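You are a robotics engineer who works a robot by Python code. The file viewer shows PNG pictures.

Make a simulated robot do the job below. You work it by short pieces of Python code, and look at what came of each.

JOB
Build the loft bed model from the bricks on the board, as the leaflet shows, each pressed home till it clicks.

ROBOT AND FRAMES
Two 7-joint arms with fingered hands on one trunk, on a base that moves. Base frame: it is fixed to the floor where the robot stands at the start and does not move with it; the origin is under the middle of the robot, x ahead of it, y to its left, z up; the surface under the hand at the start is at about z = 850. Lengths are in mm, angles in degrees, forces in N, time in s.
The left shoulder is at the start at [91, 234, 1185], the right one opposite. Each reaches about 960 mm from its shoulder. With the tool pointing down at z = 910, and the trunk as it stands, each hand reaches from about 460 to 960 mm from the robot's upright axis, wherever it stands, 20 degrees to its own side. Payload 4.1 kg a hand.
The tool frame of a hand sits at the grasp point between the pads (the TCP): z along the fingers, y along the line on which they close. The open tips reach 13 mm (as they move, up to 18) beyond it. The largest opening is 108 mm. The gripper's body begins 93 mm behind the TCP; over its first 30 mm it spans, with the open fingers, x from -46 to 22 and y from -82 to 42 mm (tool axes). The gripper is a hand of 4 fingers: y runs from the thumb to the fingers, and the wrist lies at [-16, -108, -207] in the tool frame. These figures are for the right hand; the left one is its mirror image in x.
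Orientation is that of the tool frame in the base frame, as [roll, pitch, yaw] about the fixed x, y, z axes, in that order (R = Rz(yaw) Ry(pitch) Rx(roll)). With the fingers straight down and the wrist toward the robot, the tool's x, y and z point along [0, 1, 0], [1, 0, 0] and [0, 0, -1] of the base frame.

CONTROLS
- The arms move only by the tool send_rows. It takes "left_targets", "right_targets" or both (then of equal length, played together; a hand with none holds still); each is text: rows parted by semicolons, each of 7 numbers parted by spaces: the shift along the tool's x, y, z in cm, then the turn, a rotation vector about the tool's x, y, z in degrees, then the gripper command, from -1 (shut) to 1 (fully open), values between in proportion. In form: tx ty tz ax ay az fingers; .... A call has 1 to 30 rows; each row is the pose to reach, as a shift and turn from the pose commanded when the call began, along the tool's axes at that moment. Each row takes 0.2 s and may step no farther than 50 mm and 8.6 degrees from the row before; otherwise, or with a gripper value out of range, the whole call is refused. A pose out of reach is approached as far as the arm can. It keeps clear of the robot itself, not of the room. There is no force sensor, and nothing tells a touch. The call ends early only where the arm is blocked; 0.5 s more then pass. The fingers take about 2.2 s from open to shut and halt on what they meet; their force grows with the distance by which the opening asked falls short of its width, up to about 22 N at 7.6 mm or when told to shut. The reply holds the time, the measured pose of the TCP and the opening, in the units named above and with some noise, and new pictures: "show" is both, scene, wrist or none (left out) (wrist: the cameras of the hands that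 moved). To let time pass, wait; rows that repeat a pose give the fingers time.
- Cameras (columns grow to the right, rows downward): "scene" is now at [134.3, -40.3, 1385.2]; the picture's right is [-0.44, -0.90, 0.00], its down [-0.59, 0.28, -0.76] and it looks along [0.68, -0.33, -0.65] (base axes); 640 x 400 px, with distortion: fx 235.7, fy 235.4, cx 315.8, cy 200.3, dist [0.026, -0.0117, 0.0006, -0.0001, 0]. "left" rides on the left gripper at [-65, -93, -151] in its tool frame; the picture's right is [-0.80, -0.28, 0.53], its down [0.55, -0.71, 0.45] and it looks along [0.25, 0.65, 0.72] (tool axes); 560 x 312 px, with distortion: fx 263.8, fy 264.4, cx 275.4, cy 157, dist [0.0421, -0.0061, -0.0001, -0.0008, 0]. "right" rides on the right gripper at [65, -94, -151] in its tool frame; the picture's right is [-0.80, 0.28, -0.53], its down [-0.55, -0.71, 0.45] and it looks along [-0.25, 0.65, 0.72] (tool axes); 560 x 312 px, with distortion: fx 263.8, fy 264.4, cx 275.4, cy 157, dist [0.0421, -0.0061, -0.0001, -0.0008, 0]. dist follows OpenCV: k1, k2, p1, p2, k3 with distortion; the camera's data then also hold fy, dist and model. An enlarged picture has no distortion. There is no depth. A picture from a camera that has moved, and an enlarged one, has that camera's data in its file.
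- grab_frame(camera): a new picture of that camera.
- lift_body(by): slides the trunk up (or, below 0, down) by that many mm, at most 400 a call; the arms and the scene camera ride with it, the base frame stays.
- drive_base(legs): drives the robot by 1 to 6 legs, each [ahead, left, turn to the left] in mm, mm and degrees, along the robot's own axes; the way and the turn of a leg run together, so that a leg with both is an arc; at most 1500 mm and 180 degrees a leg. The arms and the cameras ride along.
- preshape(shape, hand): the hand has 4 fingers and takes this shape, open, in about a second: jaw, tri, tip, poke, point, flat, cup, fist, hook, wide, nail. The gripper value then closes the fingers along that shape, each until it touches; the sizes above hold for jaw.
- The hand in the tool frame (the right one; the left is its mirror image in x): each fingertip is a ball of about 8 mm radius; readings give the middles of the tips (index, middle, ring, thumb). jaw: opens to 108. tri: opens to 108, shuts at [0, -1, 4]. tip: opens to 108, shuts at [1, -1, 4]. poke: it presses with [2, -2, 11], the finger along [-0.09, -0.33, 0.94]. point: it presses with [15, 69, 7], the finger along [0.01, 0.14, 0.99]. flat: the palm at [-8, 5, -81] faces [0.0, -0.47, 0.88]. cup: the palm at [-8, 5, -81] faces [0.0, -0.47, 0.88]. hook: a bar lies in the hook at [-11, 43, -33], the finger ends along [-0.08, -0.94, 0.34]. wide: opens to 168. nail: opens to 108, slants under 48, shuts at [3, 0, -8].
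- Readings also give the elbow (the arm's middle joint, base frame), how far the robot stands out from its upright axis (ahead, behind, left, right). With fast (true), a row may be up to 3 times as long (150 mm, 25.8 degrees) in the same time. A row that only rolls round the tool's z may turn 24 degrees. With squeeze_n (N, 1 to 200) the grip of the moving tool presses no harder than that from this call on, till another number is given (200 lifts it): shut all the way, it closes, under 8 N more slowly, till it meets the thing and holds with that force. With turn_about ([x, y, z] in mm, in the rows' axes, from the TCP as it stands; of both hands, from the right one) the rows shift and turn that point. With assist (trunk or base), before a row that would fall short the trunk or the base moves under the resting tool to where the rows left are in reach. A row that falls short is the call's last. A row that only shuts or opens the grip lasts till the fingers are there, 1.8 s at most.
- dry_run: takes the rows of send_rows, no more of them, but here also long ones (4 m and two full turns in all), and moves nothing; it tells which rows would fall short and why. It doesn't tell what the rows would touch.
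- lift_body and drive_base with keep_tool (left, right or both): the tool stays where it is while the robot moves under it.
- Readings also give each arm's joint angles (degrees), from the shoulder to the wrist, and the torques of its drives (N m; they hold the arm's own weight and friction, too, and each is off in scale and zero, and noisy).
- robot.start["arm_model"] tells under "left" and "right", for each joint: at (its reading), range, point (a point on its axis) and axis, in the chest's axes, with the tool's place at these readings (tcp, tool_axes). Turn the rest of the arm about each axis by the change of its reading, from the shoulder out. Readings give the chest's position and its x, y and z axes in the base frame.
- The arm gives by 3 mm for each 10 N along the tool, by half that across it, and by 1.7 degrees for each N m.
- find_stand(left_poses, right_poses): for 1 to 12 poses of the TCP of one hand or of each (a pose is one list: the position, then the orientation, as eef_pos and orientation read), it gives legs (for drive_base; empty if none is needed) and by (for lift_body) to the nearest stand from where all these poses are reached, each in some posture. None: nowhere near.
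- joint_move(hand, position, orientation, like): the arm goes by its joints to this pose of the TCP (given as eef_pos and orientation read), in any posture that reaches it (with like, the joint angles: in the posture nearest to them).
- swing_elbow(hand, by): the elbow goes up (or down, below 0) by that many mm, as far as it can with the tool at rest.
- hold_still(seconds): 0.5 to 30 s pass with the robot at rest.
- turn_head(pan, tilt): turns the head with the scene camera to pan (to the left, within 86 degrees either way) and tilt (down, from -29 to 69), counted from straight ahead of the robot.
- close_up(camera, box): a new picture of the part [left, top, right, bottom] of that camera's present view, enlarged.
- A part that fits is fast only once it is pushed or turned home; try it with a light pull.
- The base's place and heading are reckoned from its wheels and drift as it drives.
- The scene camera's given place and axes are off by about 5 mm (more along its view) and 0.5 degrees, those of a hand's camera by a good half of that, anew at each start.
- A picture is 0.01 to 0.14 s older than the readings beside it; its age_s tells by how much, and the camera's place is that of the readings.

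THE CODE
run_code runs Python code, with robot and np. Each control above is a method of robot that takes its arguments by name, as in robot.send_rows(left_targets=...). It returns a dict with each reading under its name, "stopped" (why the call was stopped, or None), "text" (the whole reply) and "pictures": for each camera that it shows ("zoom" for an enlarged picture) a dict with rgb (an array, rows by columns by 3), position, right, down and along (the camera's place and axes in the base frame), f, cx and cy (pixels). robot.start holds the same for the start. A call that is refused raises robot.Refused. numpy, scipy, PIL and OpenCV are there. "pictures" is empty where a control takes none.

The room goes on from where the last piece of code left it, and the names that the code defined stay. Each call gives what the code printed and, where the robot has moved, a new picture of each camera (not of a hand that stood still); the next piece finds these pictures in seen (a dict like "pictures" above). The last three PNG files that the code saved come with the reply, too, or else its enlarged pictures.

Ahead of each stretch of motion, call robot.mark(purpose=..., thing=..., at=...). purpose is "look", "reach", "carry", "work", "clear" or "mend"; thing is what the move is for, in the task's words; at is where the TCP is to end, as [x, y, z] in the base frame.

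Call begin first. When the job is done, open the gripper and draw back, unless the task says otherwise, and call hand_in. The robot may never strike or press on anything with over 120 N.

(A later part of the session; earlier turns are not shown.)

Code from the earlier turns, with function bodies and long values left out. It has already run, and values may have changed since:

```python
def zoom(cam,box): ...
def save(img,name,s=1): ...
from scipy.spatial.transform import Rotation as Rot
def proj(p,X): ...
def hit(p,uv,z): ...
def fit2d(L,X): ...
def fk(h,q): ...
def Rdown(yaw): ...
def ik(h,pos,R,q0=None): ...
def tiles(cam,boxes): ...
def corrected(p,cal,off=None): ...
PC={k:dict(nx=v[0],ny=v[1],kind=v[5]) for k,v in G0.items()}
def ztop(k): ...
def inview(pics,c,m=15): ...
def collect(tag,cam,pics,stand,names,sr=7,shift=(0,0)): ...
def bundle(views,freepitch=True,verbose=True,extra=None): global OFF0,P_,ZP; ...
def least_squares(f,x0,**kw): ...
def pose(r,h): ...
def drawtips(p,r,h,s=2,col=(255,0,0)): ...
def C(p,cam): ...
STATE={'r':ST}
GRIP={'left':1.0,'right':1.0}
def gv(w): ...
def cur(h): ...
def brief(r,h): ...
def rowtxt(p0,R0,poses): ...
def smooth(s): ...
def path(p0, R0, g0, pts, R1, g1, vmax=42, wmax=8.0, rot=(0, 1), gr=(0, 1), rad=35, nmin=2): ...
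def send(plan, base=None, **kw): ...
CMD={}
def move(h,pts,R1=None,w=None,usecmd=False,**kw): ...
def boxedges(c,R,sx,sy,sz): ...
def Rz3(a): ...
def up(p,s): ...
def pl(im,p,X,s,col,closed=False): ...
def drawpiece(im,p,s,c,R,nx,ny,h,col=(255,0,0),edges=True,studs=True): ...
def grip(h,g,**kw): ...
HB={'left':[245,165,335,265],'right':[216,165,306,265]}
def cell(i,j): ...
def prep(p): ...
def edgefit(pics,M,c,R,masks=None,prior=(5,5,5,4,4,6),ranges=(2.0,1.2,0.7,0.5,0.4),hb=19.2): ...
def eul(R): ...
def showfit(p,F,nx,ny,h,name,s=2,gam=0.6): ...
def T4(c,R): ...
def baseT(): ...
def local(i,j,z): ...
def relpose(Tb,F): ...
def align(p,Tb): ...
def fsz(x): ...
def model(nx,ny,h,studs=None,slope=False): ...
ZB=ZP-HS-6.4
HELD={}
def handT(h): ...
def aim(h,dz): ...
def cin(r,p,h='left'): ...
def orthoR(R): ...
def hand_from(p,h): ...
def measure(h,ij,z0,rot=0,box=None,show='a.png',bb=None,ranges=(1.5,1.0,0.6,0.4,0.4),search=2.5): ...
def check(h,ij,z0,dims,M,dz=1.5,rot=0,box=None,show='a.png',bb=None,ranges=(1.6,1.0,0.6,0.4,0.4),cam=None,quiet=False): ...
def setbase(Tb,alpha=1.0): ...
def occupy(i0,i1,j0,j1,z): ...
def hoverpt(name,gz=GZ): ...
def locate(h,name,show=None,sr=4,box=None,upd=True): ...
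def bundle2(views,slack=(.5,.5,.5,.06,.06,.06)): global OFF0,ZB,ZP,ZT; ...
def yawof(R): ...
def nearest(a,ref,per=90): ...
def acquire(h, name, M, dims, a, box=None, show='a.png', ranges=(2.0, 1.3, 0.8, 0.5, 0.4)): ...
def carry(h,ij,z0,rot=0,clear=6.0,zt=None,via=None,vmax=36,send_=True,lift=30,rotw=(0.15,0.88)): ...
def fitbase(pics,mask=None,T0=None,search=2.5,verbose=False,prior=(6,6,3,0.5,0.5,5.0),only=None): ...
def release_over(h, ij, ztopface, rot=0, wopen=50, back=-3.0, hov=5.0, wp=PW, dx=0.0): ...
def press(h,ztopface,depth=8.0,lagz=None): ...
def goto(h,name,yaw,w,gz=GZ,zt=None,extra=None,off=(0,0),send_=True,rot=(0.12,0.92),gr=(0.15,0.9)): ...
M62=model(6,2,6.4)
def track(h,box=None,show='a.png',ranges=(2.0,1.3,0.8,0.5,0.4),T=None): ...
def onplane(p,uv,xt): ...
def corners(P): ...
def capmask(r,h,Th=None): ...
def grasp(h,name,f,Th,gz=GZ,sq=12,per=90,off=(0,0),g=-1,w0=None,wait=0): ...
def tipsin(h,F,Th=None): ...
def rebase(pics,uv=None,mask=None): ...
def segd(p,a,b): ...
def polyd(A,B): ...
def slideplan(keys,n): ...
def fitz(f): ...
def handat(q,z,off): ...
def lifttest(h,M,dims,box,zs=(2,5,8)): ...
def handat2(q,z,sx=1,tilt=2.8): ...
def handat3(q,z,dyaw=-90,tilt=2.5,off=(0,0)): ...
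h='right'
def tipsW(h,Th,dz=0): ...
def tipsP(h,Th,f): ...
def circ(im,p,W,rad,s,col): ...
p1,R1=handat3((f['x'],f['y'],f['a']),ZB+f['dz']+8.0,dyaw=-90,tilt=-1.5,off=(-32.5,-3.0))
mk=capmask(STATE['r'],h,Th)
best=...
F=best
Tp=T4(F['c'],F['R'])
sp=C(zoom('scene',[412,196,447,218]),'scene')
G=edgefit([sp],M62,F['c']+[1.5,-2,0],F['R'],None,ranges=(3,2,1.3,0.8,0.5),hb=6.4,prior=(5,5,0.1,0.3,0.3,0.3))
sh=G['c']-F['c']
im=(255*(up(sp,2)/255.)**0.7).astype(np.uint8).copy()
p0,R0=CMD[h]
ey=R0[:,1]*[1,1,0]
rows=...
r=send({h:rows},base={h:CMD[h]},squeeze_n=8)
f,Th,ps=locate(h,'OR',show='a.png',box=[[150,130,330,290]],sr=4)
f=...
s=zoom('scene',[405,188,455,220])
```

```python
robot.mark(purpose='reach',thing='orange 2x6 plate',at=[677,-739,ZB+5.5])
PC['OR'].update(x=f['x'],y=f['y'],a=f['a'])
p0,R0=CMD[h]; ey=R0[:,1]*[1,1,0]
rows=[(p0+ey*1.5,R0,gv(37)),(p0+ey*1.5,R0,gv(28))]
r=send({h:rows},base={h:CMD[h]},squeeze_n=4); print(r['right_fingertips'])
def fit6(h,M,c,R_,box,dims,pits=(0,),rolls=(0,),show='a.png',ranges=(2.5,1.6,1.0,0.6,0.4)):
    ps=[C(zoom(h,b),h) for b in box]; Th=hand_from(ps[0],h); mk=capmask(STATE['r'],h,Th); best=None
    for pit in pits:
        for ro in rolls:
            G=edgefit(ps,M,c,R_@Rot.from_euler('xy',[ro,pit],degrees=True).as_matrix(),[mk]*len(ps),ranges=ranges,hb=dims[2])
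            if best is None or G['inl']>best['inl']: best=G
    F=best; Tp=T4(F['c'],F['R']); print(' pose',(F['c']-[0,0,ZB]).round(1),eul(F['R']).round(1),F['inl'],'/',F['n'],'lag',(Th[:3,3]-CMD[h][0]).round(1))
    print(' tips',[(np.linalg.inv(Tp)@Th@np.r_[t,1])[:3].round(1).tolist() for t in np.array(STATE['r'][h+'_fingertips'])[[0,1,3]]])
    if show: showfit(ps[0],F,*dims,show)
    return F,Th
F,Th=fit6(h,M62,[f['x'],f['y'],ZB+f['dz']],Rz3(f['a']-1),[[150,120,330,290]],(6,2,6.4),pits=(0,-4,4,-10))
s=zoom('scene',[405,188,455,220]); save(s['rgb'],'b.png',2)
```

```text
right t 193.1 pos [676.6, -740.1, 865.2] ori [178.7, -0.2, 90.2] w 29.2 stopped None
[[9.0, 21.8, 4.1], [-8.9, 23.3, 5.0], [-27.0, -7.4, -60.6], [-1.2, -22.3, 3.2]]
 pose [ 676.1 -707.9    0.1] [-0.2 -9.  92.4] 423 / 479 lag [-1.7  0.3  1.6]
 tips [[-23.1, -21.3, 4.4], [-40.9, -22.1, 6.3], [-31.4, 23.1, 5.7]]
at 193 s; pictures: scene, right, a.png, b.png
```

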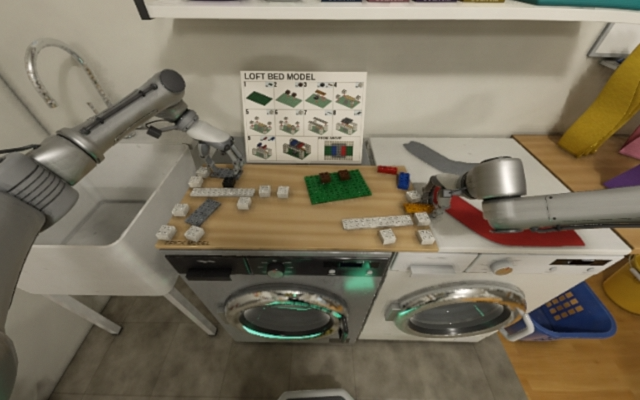

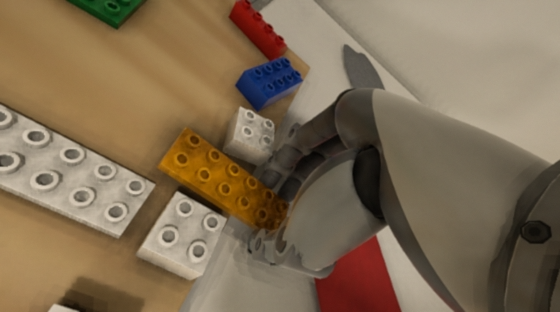

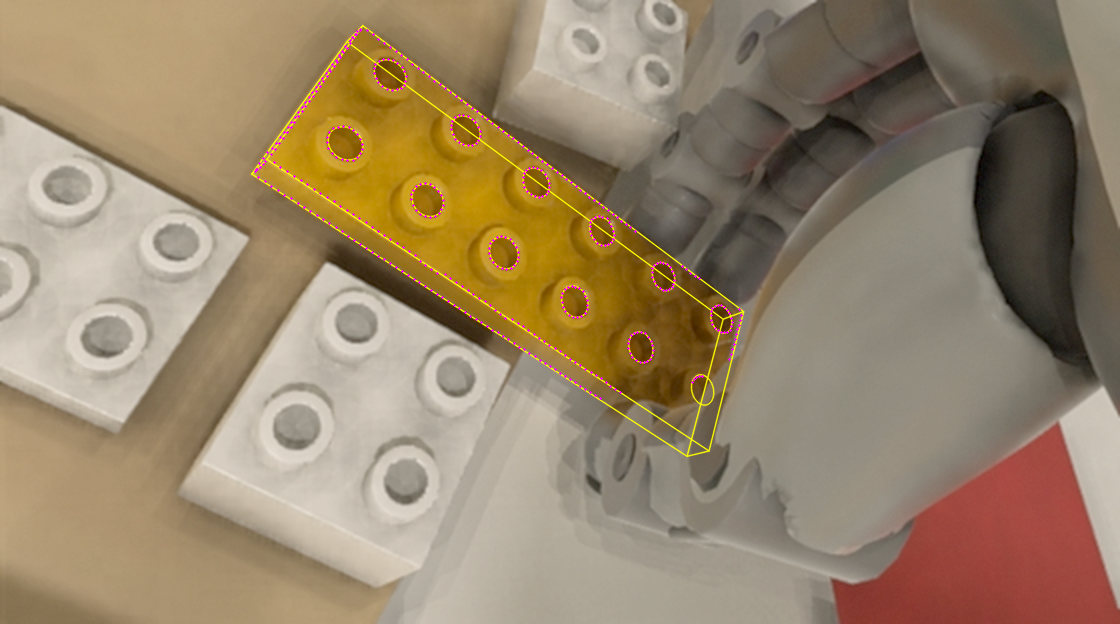

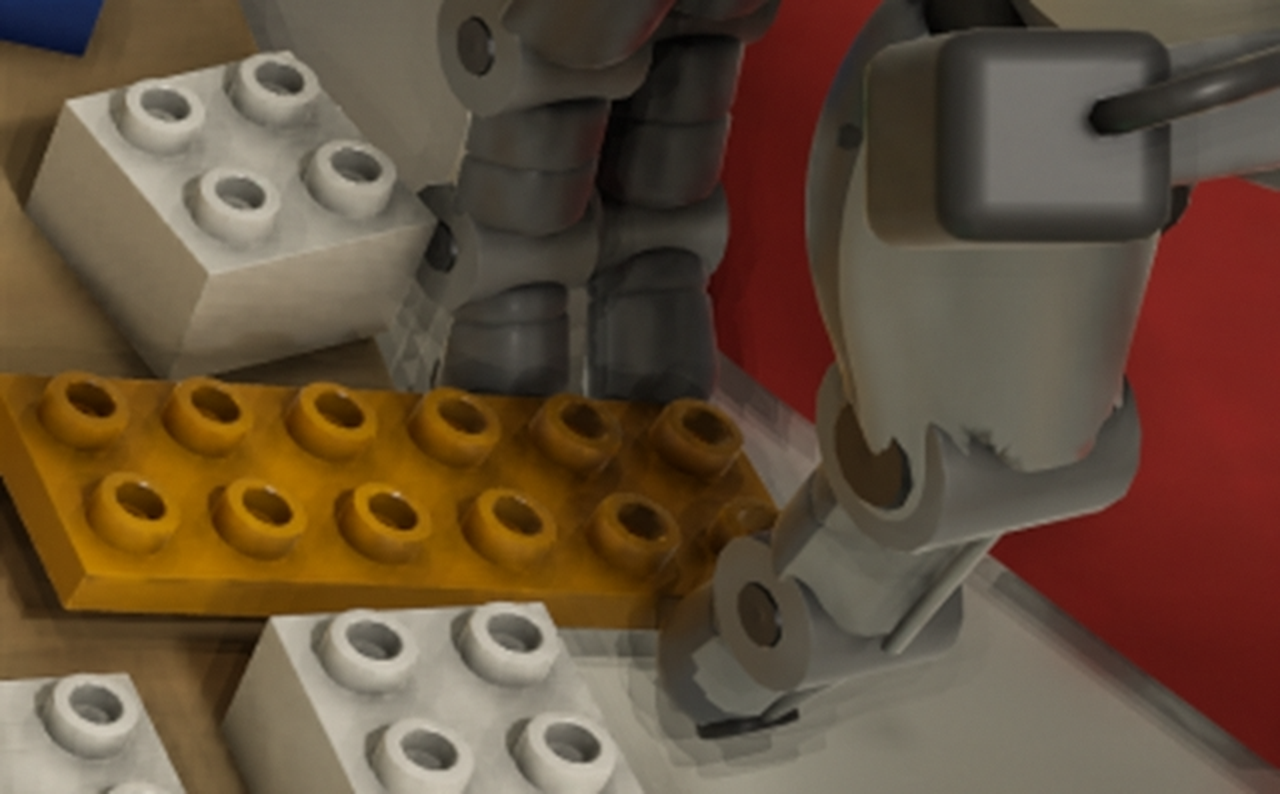

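```python
robot.mark(purpose='carry',thing='orange 2x6 plate',at=[677,-739,ZB+15])
F,Th=fit6(h,M62,F['c'],F['R'],[[150,120,330,290]],(6,2,6.4),show=None)
Tin=np.linalg.inv(Th)@T4(F['c'],F['R']); HELD[h]=dict(T=Tin,M=M62,dims=(6,2,6.4),name='OR')
p0,R0=CMD[h]; g=GRIP[h]
r=send({h:[(p0+[0,0,z],R0,g) for z in (3,6,9)]},base={h:CMD[h]}); print(r['right_fingertips'])
Th=hand_from(zoom(h,HB[h]),h); T0=Th@Tin
F,Th=fit6(h,M62,T0[:3,3]-[0,0,2],T0[:3,:3],[[150,120,330,290]],(6,2,6.4),pits=(0,5,10,15,20),ranges=(3.5,2.5,1.6,1.0,0.6,0.4))
s=zoom('scene',[405,185,455,217]); save(s['rgb'],'b.png',2)
```

```text
pose [ 676.1 -707.9    0.1] [-0.2 -9.1 92.4] 427 / 479 lag [-1.7  0.3  1.6]
 tips [[-23.1, -21.3, 4.4], [-40.9, -22.1, 6.4], [-31.4, 23.2, 5.7]]
right t 194.2 pos [675.6, -738.5, 875.5] ori [178.7, -0.2, 90.2] w 26.0 stopped None
[[9.6, 20.9, 4.5], [-9.5, 20.9, 3.8], [-27.0, -7.4, -60.6], [-1.3, -21.3, 3.1]]
 pose [ 674.3 -707.5    7.6] [ 9.6 -6.8 93.2] 221 / 310 lag [-1.3  0.9  2.4]
 tips [[-22.6, -21.1, 9.0], [-41.5, -19.6, 11.8], [-31.1, 21.3, 3.3]]
at 196 s; pictures: scene, right, a.png, b.png
```

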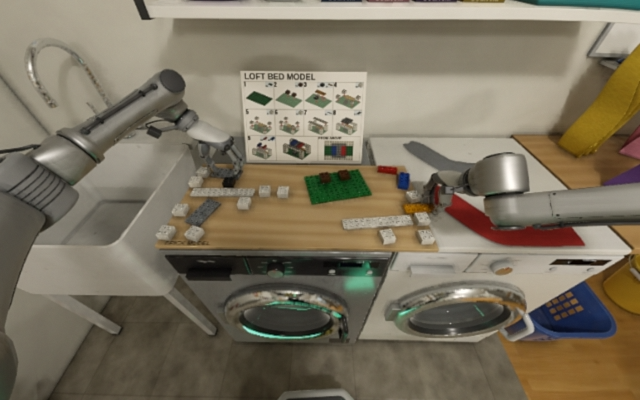

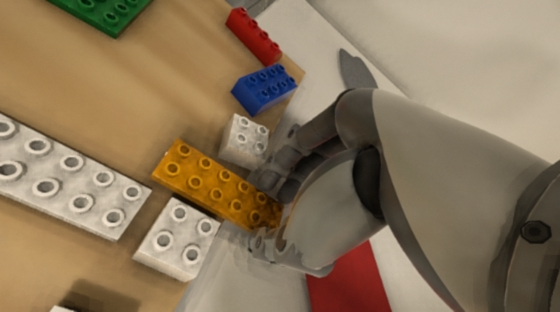

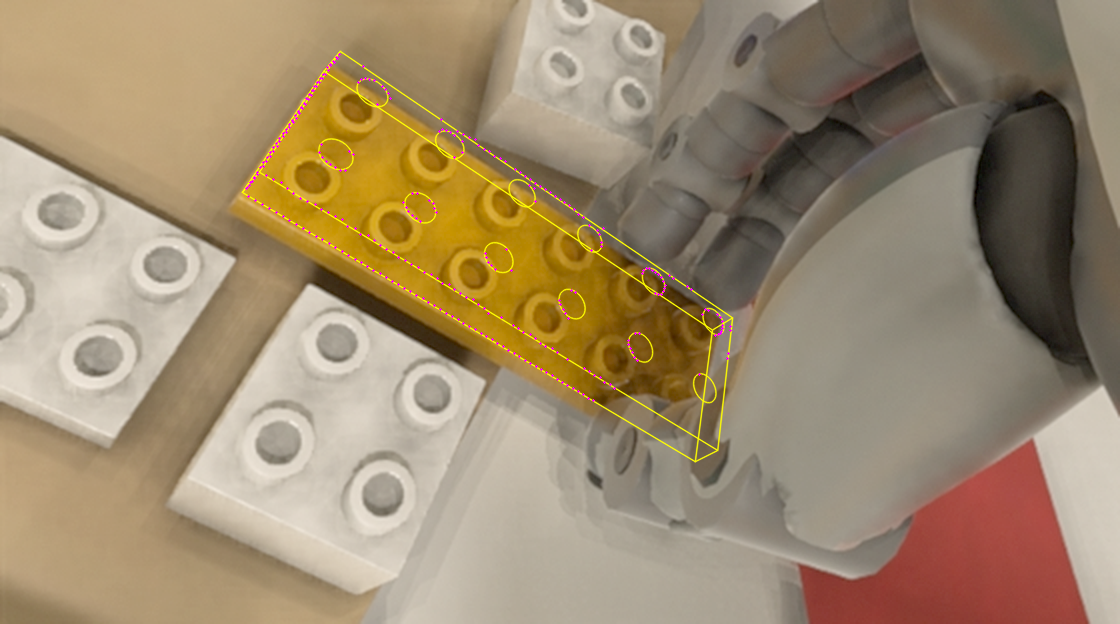

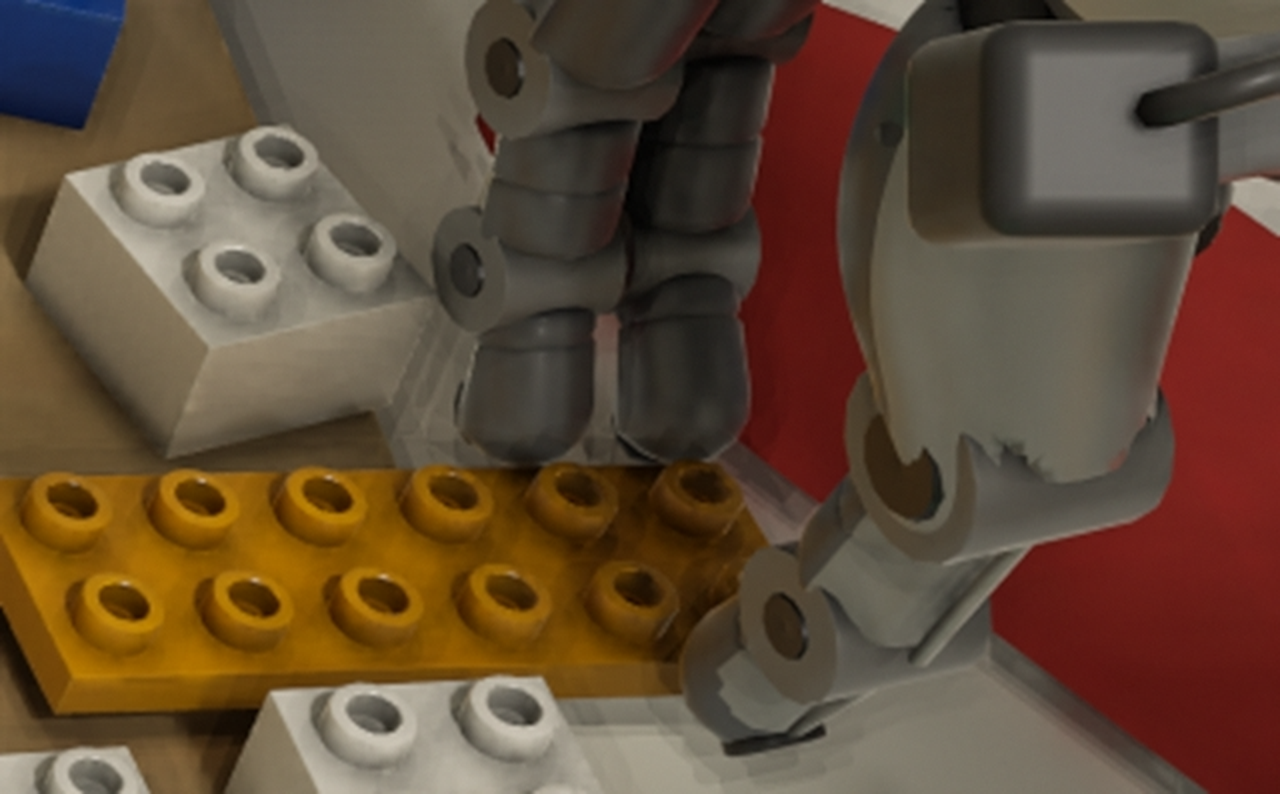

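```python
f,Th,ps=locate(h,'OR',box=[[150,130,330,290]],sr=4); f=fitz(f); print({k:np.round(f[k],2) for k in('x','y','a','dz')}); print(tipsP(h,Th,f))
PC['OR'].update(x=f['x'],y=f['y'],a=f['a'])
robot.mark(purpose='mend',thing='orange 2x6 plate',at=[677,-739,ZB+5])
lag=Th[:3,3]-CMD[h][0]; dR=Th[:3,:3].T@CMD[h][1]
p1,R1=handat3((f['x'],f['y'],f['a']),ZB+f['dz']+4.8,dyaw=-90,tilt=-0.5,off=(-32.5,-0.8))
p0,R0=CMD[h]; print(p1-p0)
pu=np.r_[p1[:2],p0[2]]
rows=[(pu,R1,gv(37)),(pu,R1,gv(37)),(pu,R1,gv(37))]+path(pu,R1,gv(37),[p1],R1,gv(37),vmax=4)
r=send({h:rows},base={h:CMD[h]},squeeze_n=6); print(r['right_fingertips'])
F,Th=fit6(h,M62,[f['x'],f['y'],ZB+f['dz']],Rz3(f['a']),[[150,120,330,290]],(6,2,6.4),pits=(0,-4))
```

```text
locate OR [-1.27 -0.31 -1.43 10.    0.57  0.7 ] lag [-1.3  0.9  2.3] read [-2.6  1.3  2.3]
Traceback (most recent call last):
  File "code125", line 2, in <module>
    f,Th,ps=locate(h,'OR',box=[[150,130,330,290]],sr=4); f=fitz(f); print({k:np.round(f[k],2) for k in('x','y','a','dz')}); print(tipsP(h,Th,f))
                                                           ~~~~^^^
  File "code74", line 3, in fitz
    L=studs_local(f['nx'],f['ny'])
                  ~^^^^^^
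TypeError: 'NoneType' object is not subscriptable
at 196 s; pictures: 434_zoom.png
```

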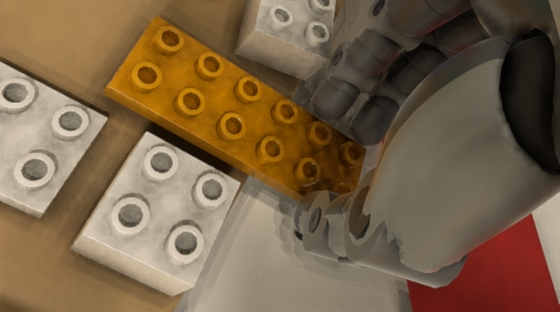

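```python
F,Th=fit6(h,M62,[676,-707.3,ZB],Rz3(91),[[150,120,330,290]],(6,2,6.4),pits=(0,-3,-6,3),rolls=(0,4))
```

```text
pose [ 676.  -706.7   -0.2] [ 0.2 -4.5 93.4] 402 / 450 lag [-1.3  0.9  2.3]
 tips [[-22.9, -20.4, 12.2], [-41.9, -19.3, 14.4], [-31.4, 22.4, 13.1]]
at 196 s; pictures: a.png
```

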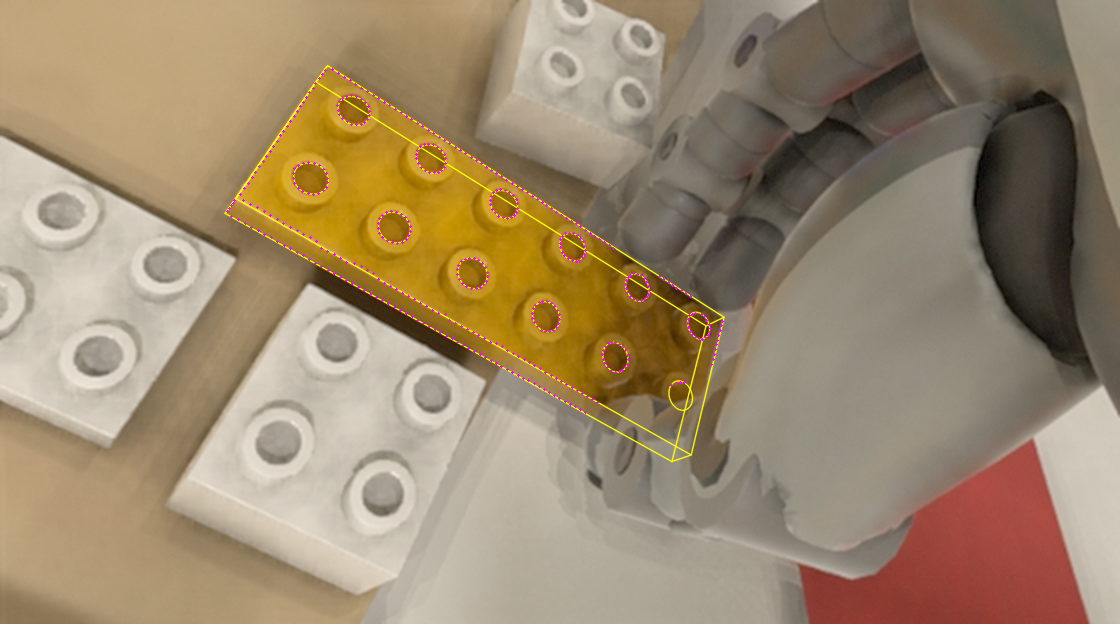

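```python
robot.mark(purpose='mend',thing='orange 2x6 plate',at=[677,-739,ZB+5])
lag=Th[:3,3]-CMD[h][0]; dR=Th[:3,:3].T@CMD[h][1]
q=(F['c'][0],F['c'][1],eul(F['R'])[2]); PC['OR'].update(x=q[0],y=q[1],a=q[2])
p1,R1=handat3(q,ZB-0.5+4.2,dyaw=-90,tilt=-0.5,off=(-32.0,-0.8))
p0,R0=CMD[h]; print(p1-p0)
pu=np.r_[p1[:2],p0[2]]
rows=[(pu,R1,gv(37)),(pu,R1,gv(37)),(pu,R1,gv(37))]+path(pu,R1,gv(37),[p1],R1,gv(37),vmax=4)
r=send({h:rows},base={h:CMD[h]},squeeze_n=6); print(r['right_fingertips'])
F,Th=fit6(h,M62,[q[0],q[1],ZB],Rz3(q[2]),[[150,120,330,290]],(6,2,6.4),pits=(0,-4))
```

```text
[  0.29   0.23 -10.41]
right t 197.4 pos [678.0, -740.1, 865.5] ori [179.3, -0.2, 93.2] w 34.5 stopped None
[[9.6, 26.0, 5.4], [-9.0, 25.4, 4.1], [-26.9, -8.3, -59.4], [-1.8, -26.8, 3.5]]
 pose [ 676.8 -707.7   -0.9] [ 0.   0.4 93.4] 436 / 500 lag [-0.1 -0.1  2.3]
 tips [[-22.4, -25.8, -0.5], [-41.1, -25.1, 0.6], [-33.7, 27.1, 0.4]]
at 197 s; pictures: scene, right, a.png
```

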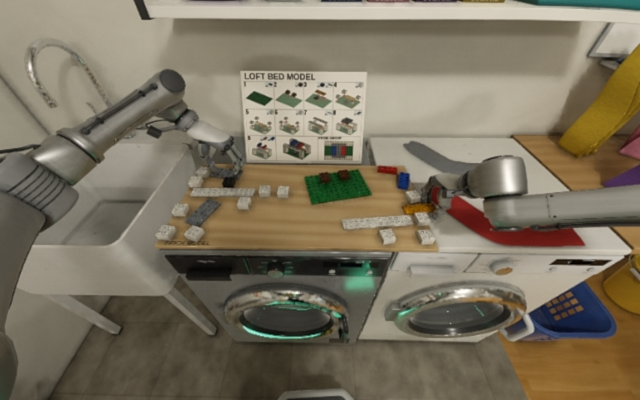

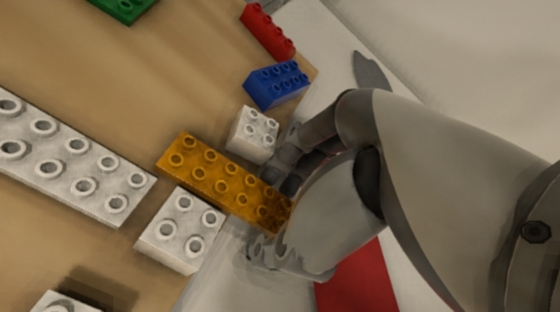

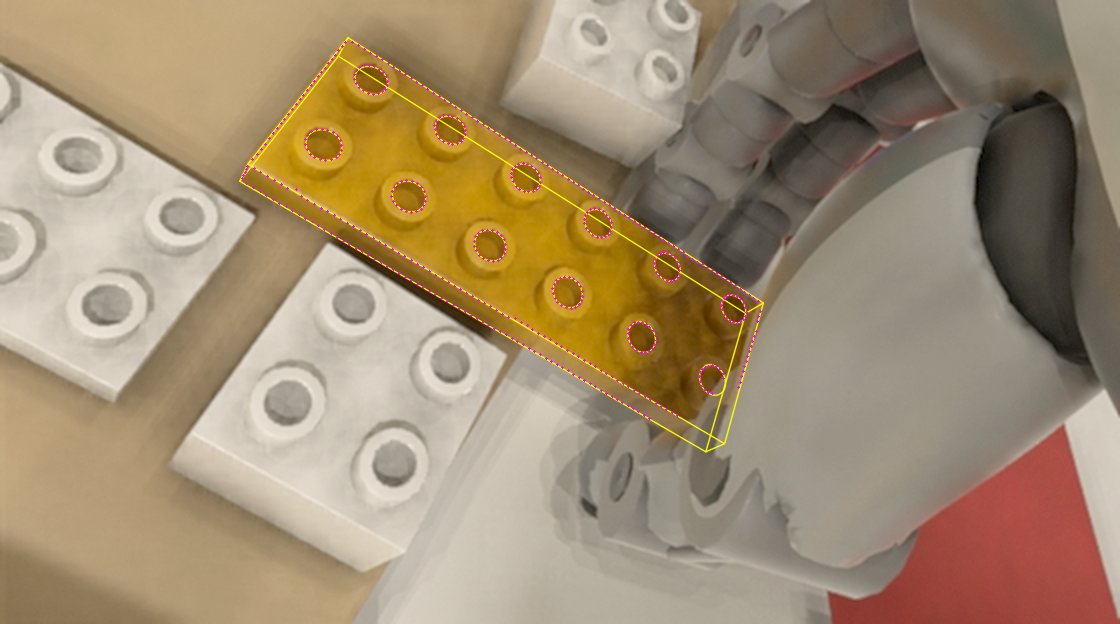

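```python
robot.mark(purpose='reach',thing='orange 2x6 plate',at=[677,-739,ZB+4])
r=grip(h,gv(31),squeeze_n=6); print(r['right_fingertips'])
F,Th=fit6(h,M62,F['c'],F['R'],[[150,120,330,290]],(6,2,6.4),pits=(0,-4,3))
```

```text
right t 198.1 pos [678.0, -740.0, 865.6] ori [179.3, -0.2, 93.2] w 30.9 stopped None
[[8.6, 21.3, 3.9], [-9.2, 24.2, 3.8], [-27.1, -6.2, -59.6], [-1.0, -22.6, 3.0]]
 pose [ 677.2 -707.5   -0.8] [ 0.2  0.4 95.1] 404 / 466 lag [-0.   0.1  2.4]
 tips [[-24.1, -20.0, 1.0], [-42.0, -22.3, 1.0], [-32.3, 24.2, 1.0]]
at 198 s; pictures: scene, right, a.png
```

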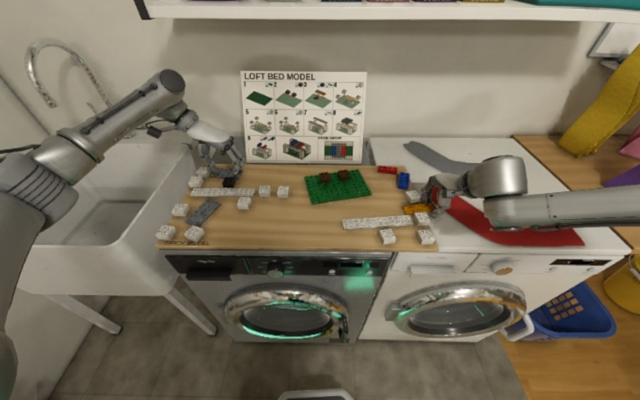

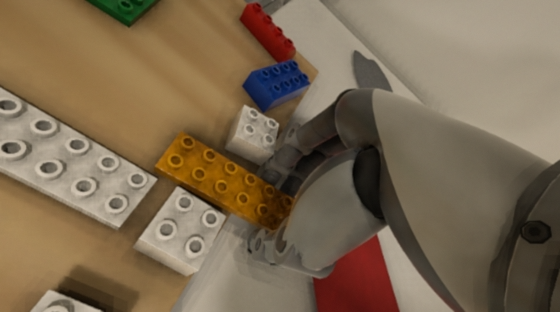

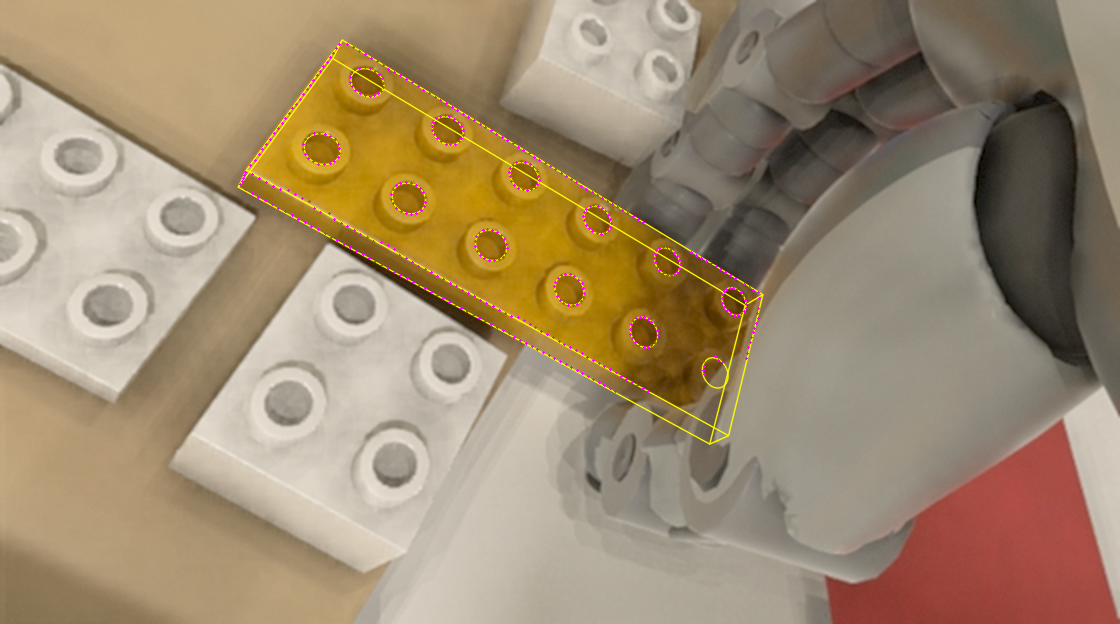

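```python
r=grip(h,gv(27.5),squeeze_n=8); print(r['right_fingertips'])
F,Th=fit6(h,M62,F['c'],F['R'],[[150,120,330,290]],(6,2,6.4),pits=(0,-4,3))
s=zoom('scene',[405,188,455,220]); save(s['rgb'],'b.png',2)
```

```text
right t 198.8 pos [679.5, -740.8, 870.4] ori [179.0, -0.2, 93.2] w 26.3 stopped None
[[8.6, 17.7, 2.8], [-8.9, 19.4, 3.2], [-27.3, -6.2, -68.0], [-0.3, -15.1, 1.0]]
 pose [ 682.1 -709.2   -8.6] [-7.1  1.7 92. ] 188 / 314 lag [ 1.6 -2.2  7.5]
 tips [[-24.0, -16.2, 12.5], [-41.5, -18.1, 11.4], [-33.6, 16.1, 17.4]]
at 199 s; pictures: scene, right, a.png, b.png
```

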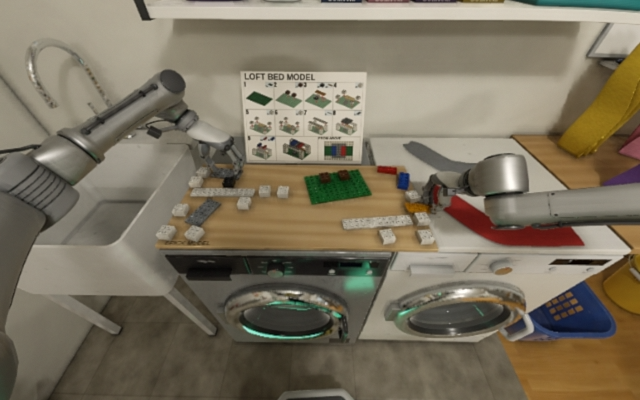

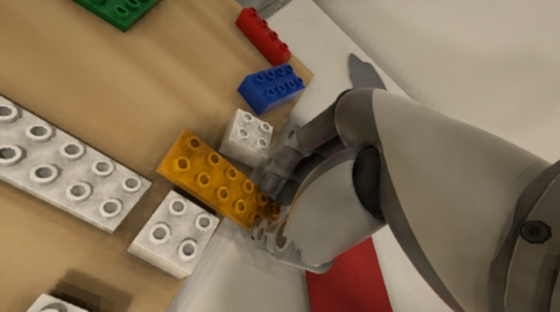

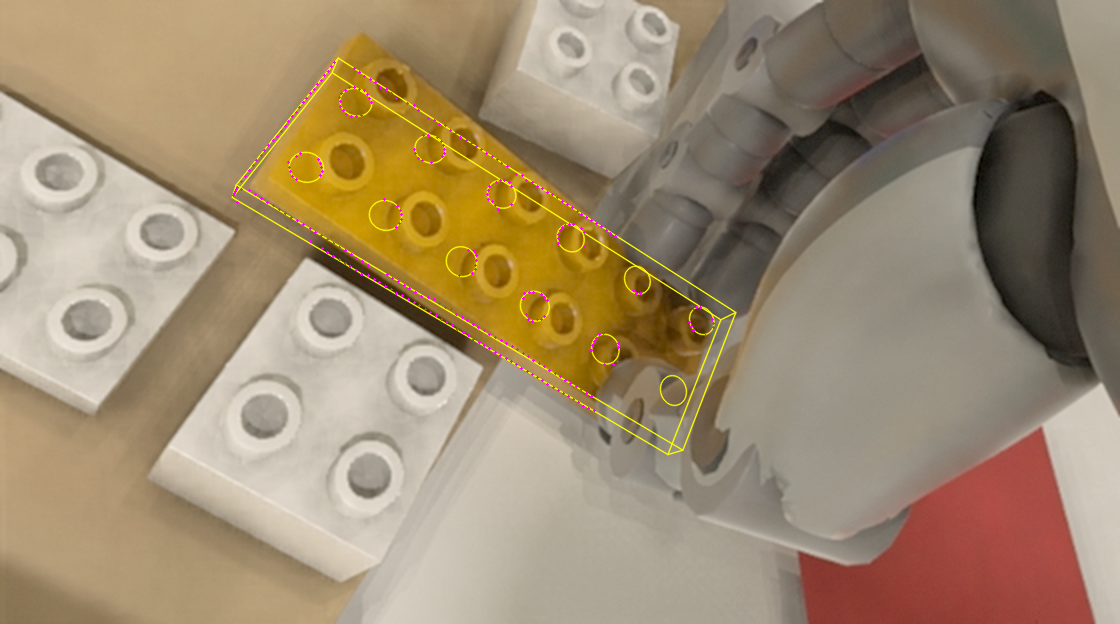

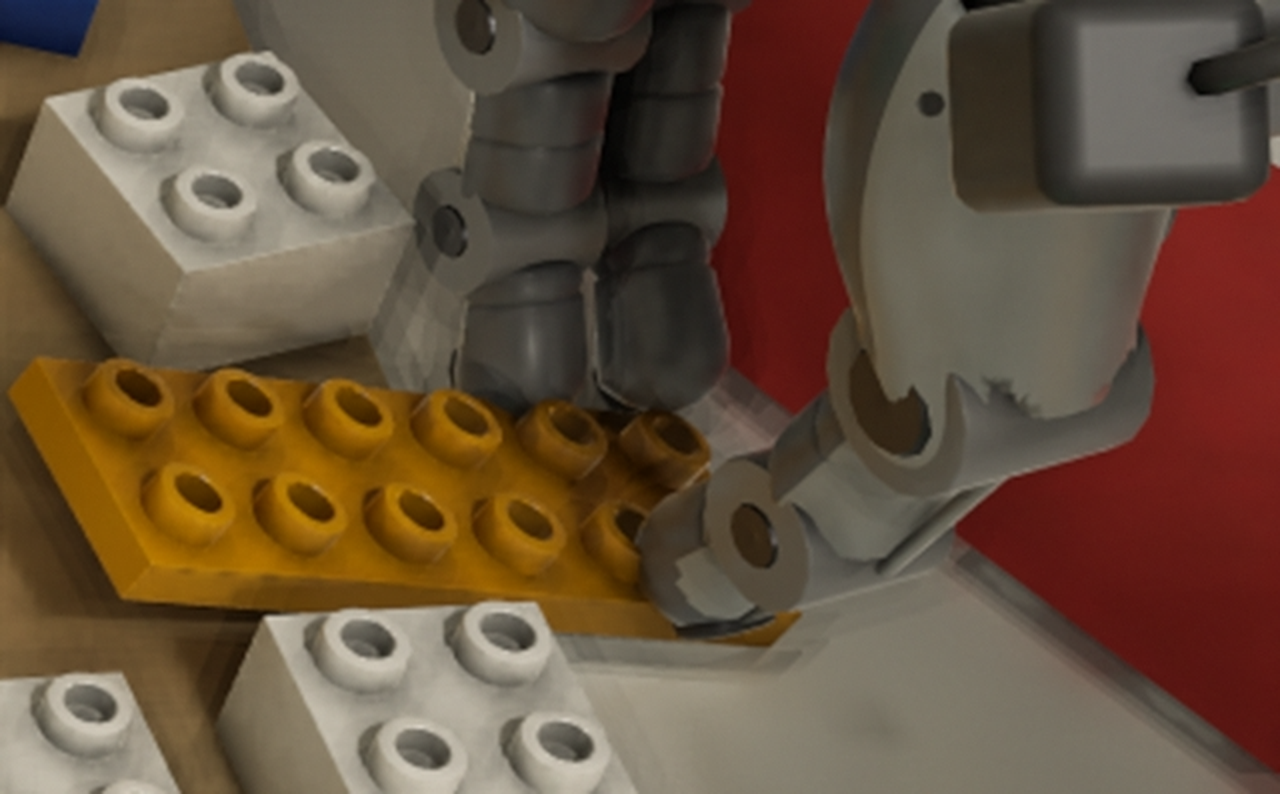

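```python
robot.mark(purpose='mend',thing='orange 2x6 plate',at=[677,-739,ZB+4])
p0,R0=CMD[h]
r=send({h:[(p0+[0,0,4],R0,gv(32)),(p0+[0,0,4],R0,gv(38)),(p0+[0,0,4],R0,gv(38)),(p0+[0,0,4],R0,gv(38)),(p0+[0,0,2],R0,gv(38)),(p0,R0,gv(38))]},base={h:CMD[h]},squeeze_n=3); print(r['right_fingertips'])
F,Th=fit6(h,M62,[678,-707.5,ZB],Rz3(95),[[150,120,330,290]],(6,2,6.4),pits=(0,-4,-15),ranges=(3.5,2.5,1.6,1.0,0.6,0.4))
```

```text
right t 200.9 pos [676.3, -739.1, 863.8] ori [179.2, -0.2, 93.3] w 34.9 stopped None
[[8.7, 25.9, 5.1], [-9.0, 26.0, 4.1], [-26.6, -6.9, -59.9], [-2.8, -27.9, 2.9]]
 pose [ 675.4 -708.9   -2.1] [ 0.8  0.7 95.8] 437 / 505 lag [-1.1 -0.6  0.9]
 tips [[-23.8, -25.0, -0.3], [-41.5, -24.3, 0.5], [-32.9, 29.3, 0.4]]
at 201 s; pictures: scene, right, a.png
```

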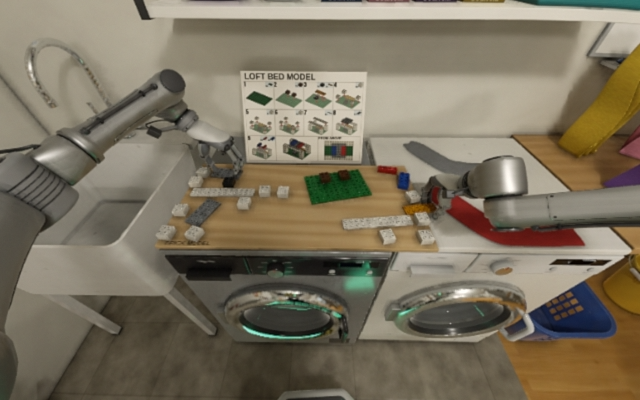

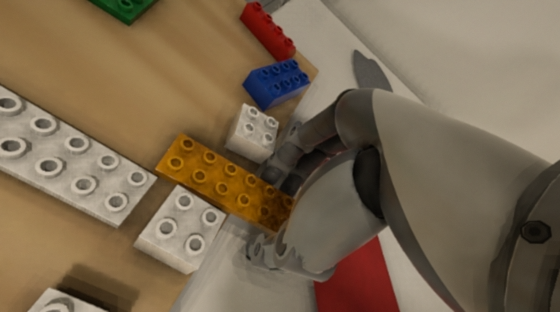

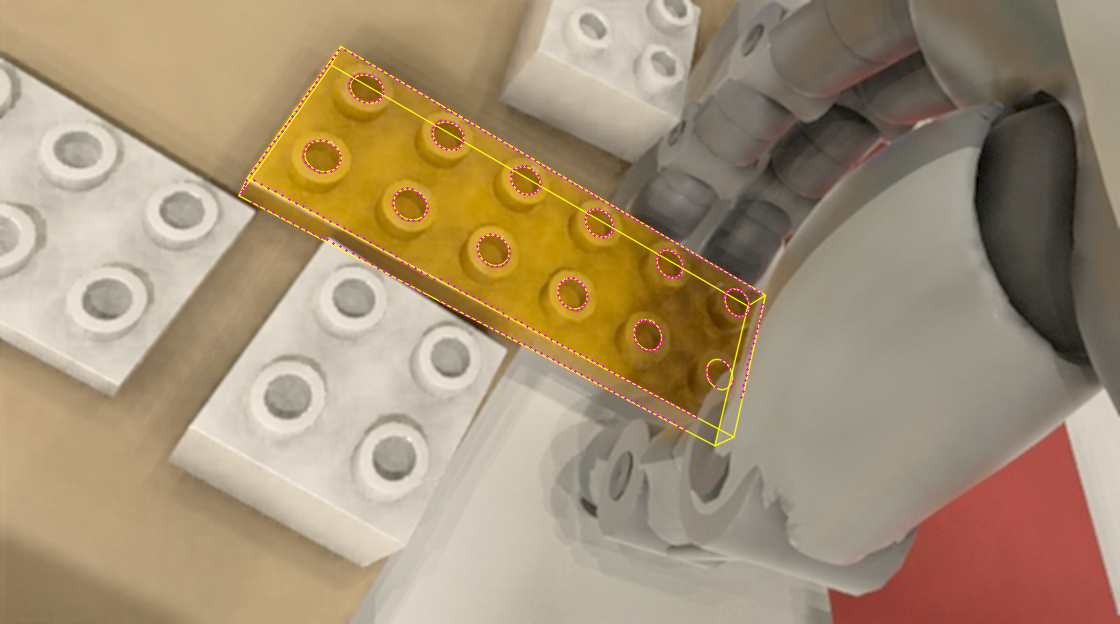

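```python
robot.mark(purpose='carry',thing='orange 2x6 plate',at=[678,-739,ZB+9])
p0,R0=CMD[h]; p1=p0+[1.2,0,0]; R1=Rz3(2.0)@R0
r=send({h:[(p1,R1,gv(38)),(p1,R1,gv(31))]},base={h:CMD[h]},squeeze_n=3); print(r['right_fingertips'])
F,Th=fit6(h,M62,F['c'],F['R'],[[150,120,330,290]],(6,2,6.4),pits=(0,-4,-15),show=None)
if abs(eul(F['R'])[1])<4:
    Tin=np.linalg.inv(Th)@T4(F['c'],F['R'])
    r=send({h:[(p1+[0,0,z],R1,gv(31)) for z in (2,4,6)]},base={h:CMD[h]}); print(r['right_fingertips'])
    T0=hand_from(zoom(h,HB[h]),h)@Tin
    F,Th=fit6(h,M62,T0[:3,3]-[0,0,2],T0[:3,:3],[[150,120,330,290]],(6,2,6.4),pits=(0,4,8,-4),ranges=(3.5,2.5,1.6,1.0,0.6,0.4))
    s=zoom('scene',[405,186,455,218]); save(s['rgb'],'b.png',2)
```

```text
right t 201.8 pos [678.5, -739.7, 864.5] ori [179.4, -0.3, 95.2] w 31.3 stopped None
[[9.0, 22.1, 4.1], [-8.9, 23.8, 4.1], [-26.9, -7.8, -60.0], [-0.8, -24.2, 3.1]]
 pose [ 676.  -707.6   -1.3] [ 1.1  1.  97.5] 401 / 460 lag [-1.   1.1  1.8]
 tips [[-22.9, -21.2, 0.8], [-40.9, -22.1, 0.5], [-30.8, 25.5, 0.1]]
right t 202.7 pos [678.4, -739.7, 870.9] ori [179.4, -0.3, 95.2] w 30.7 stopped None
[[9.0, 22.1, 4.1], [-9.4, 23.3, 3.7], [-26.9, -7.8, -60.0], [-1.8, -24.1, 2.9]]
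 pose [ 676.6 -708.7   -1.2] [ 1.6  0.6 97.4] 387 / 454 lag [0.3 0.  1.8]
 tips [[-23.0, -21.7, 7.0], [-41.4, -22.2, 7.2], [-32.0, 24.9, 6.2]]
at 203 s; pictures: scene, right, a.png, b.png
```

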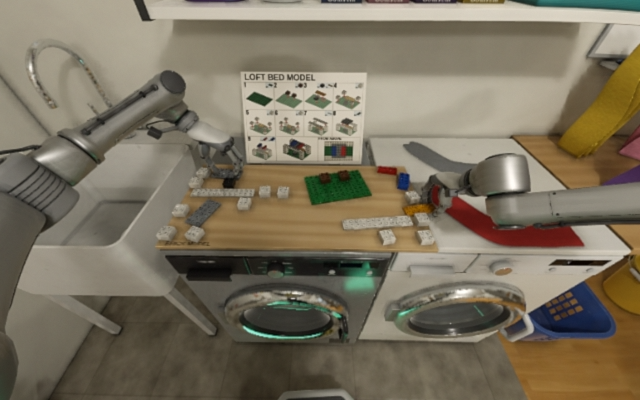

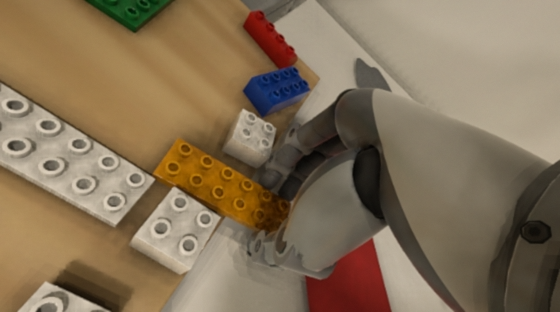

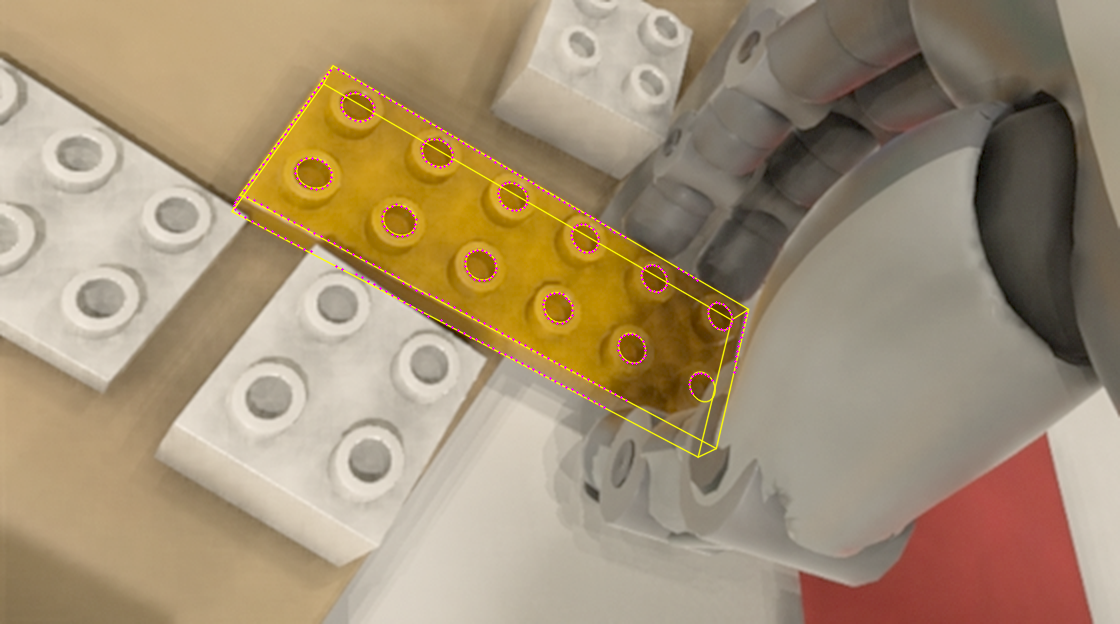

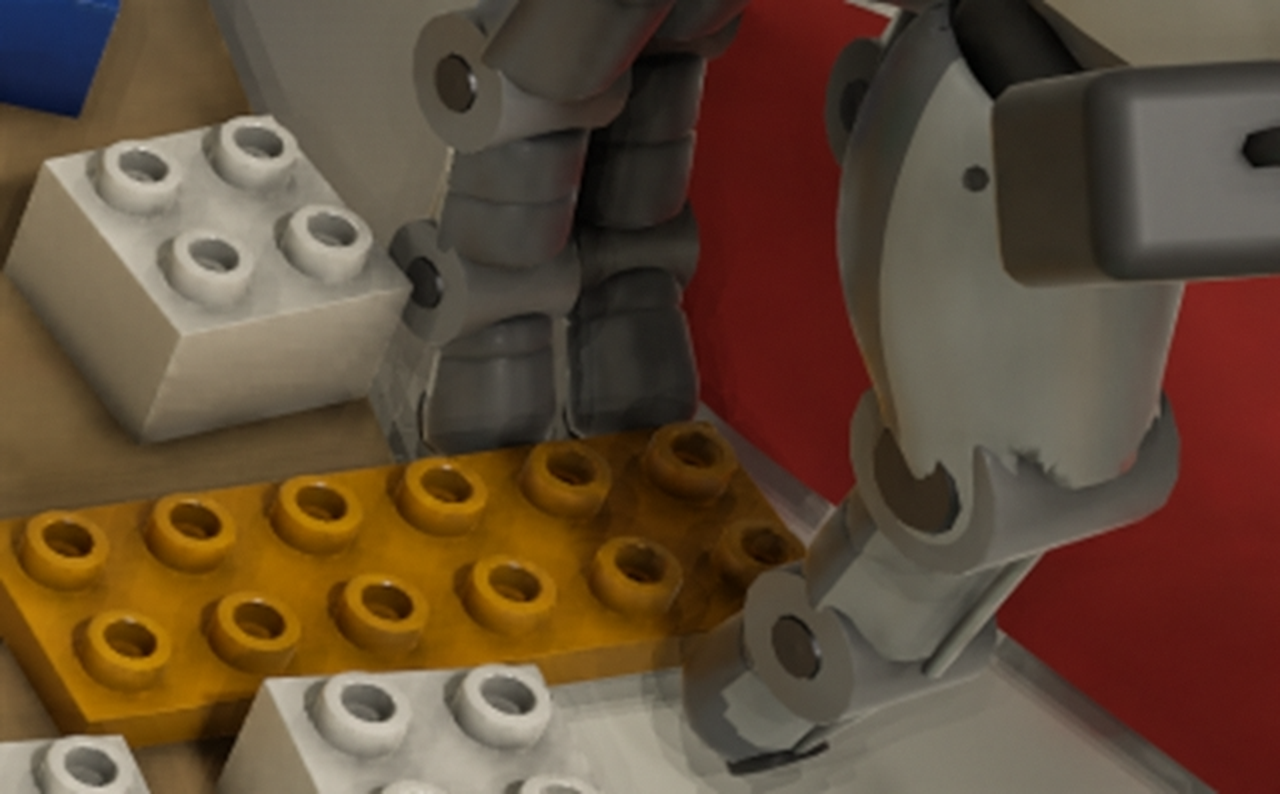

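```python
pl=C(robot.grab_frame(camera='left')['pictures']['left'],'left'); uv=proj(pl,np.array([677,-740,885.]))[0]; print(uv); save(pl['rgb'],'a.png',2)
b=[int(uv[0]-30),int(max(0,uv[1]-22)),int(uv[0]+30),int(max(0,uv[1]-22))+44]
z=zoom('left',b); save(z['rgb'],'b.png',2)
```

```text
[240.43 -43.33]
at 203 s; pictures: a.png, b.png
```

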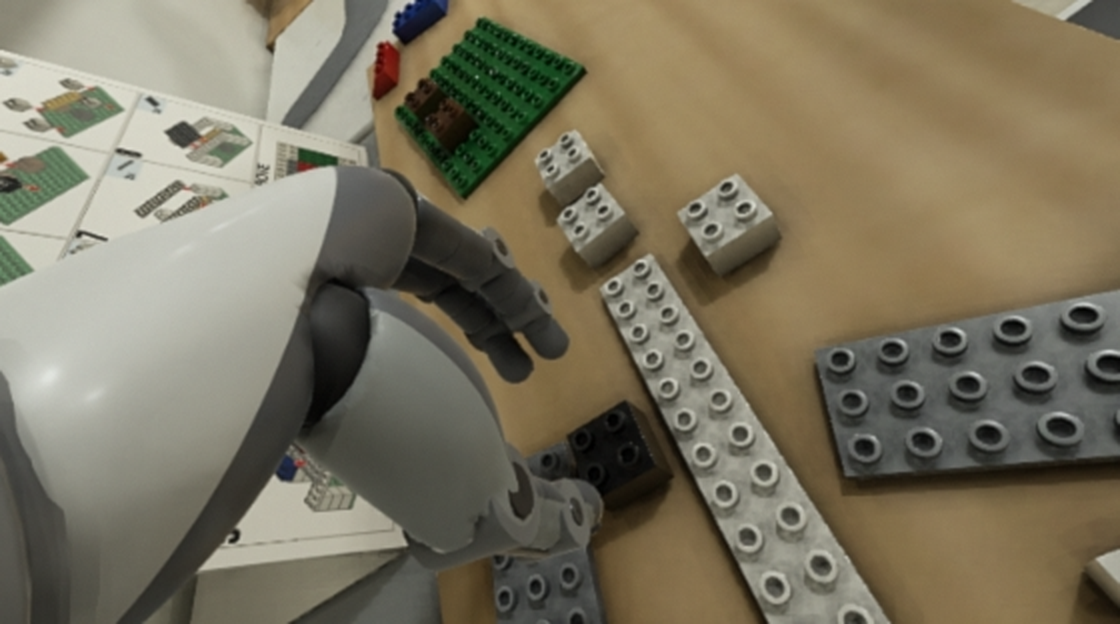

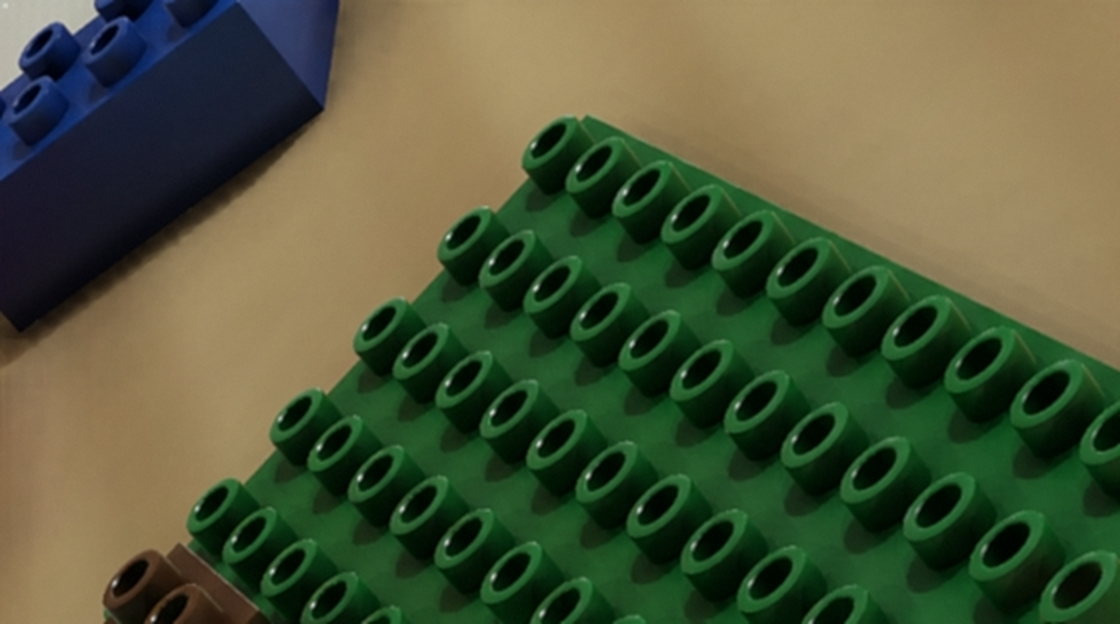

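```python
p=C(zoom(h,[150,120,330,290]),h); Th=hand_from(p,h); Ti=np.linalg.inv(Th)
def ontool(p,Th,uv,x):
    a=hit(p,[uv],900.0)[0]; o=p['position']; Ti=np.linalg.inv(Th); a=(Ti@np.r_[a,1])[:3]; o=(Ti@np.r_[o,1])[:3]; return o+(a-o)*(x-o[0])/(a[0]-o[0])
for nm,uv,xs in (('DIP',(673/2,141/2),(16,17.5,19)),('PIP',(749/2,48/2),(16,17.5,19)),('thumb IP',(623/2,463/2),(6,8,10)),('thumb MCP',(708/2,470/2),(6,8,10))):
    print(nm,[ontool(p,Th,uv,x).round(1).tolist() for x in xs])
print(STATE['r']['right_fingertips'])
z=zoom(h,[225,130,325,200]); save((255*(z['rgb']/255.)**0.7).astype(np.uint8),'a.png',2)
```

```text
DIP [[16.0, 36.8, -4.1], [17.5, 32.8, -8.7], [19.0, 28.7, -13.4]]
PIP [[16.0, 49.1, -26.5], [17.5, 44.7, -30.5], [19.0, 40.3, -34.4]]
thumb IP [[6.0, -33.0, -13.2], [8.0, -35.1, -18.0], [10.0, -37.2, -22.8]]
thumb MCP [[6.0, -40.4, -41.6], [8.0, -42.2, -45.4], [10.0, -44.1, -49.3]]
[[9.0, 22.1, 4.1], [-9.4, 23.3, 3.7], [-26.9, -7.8, -60.0], [-1.8, -24.1, 2.9]]
at 203 s; pictures: a.png
```

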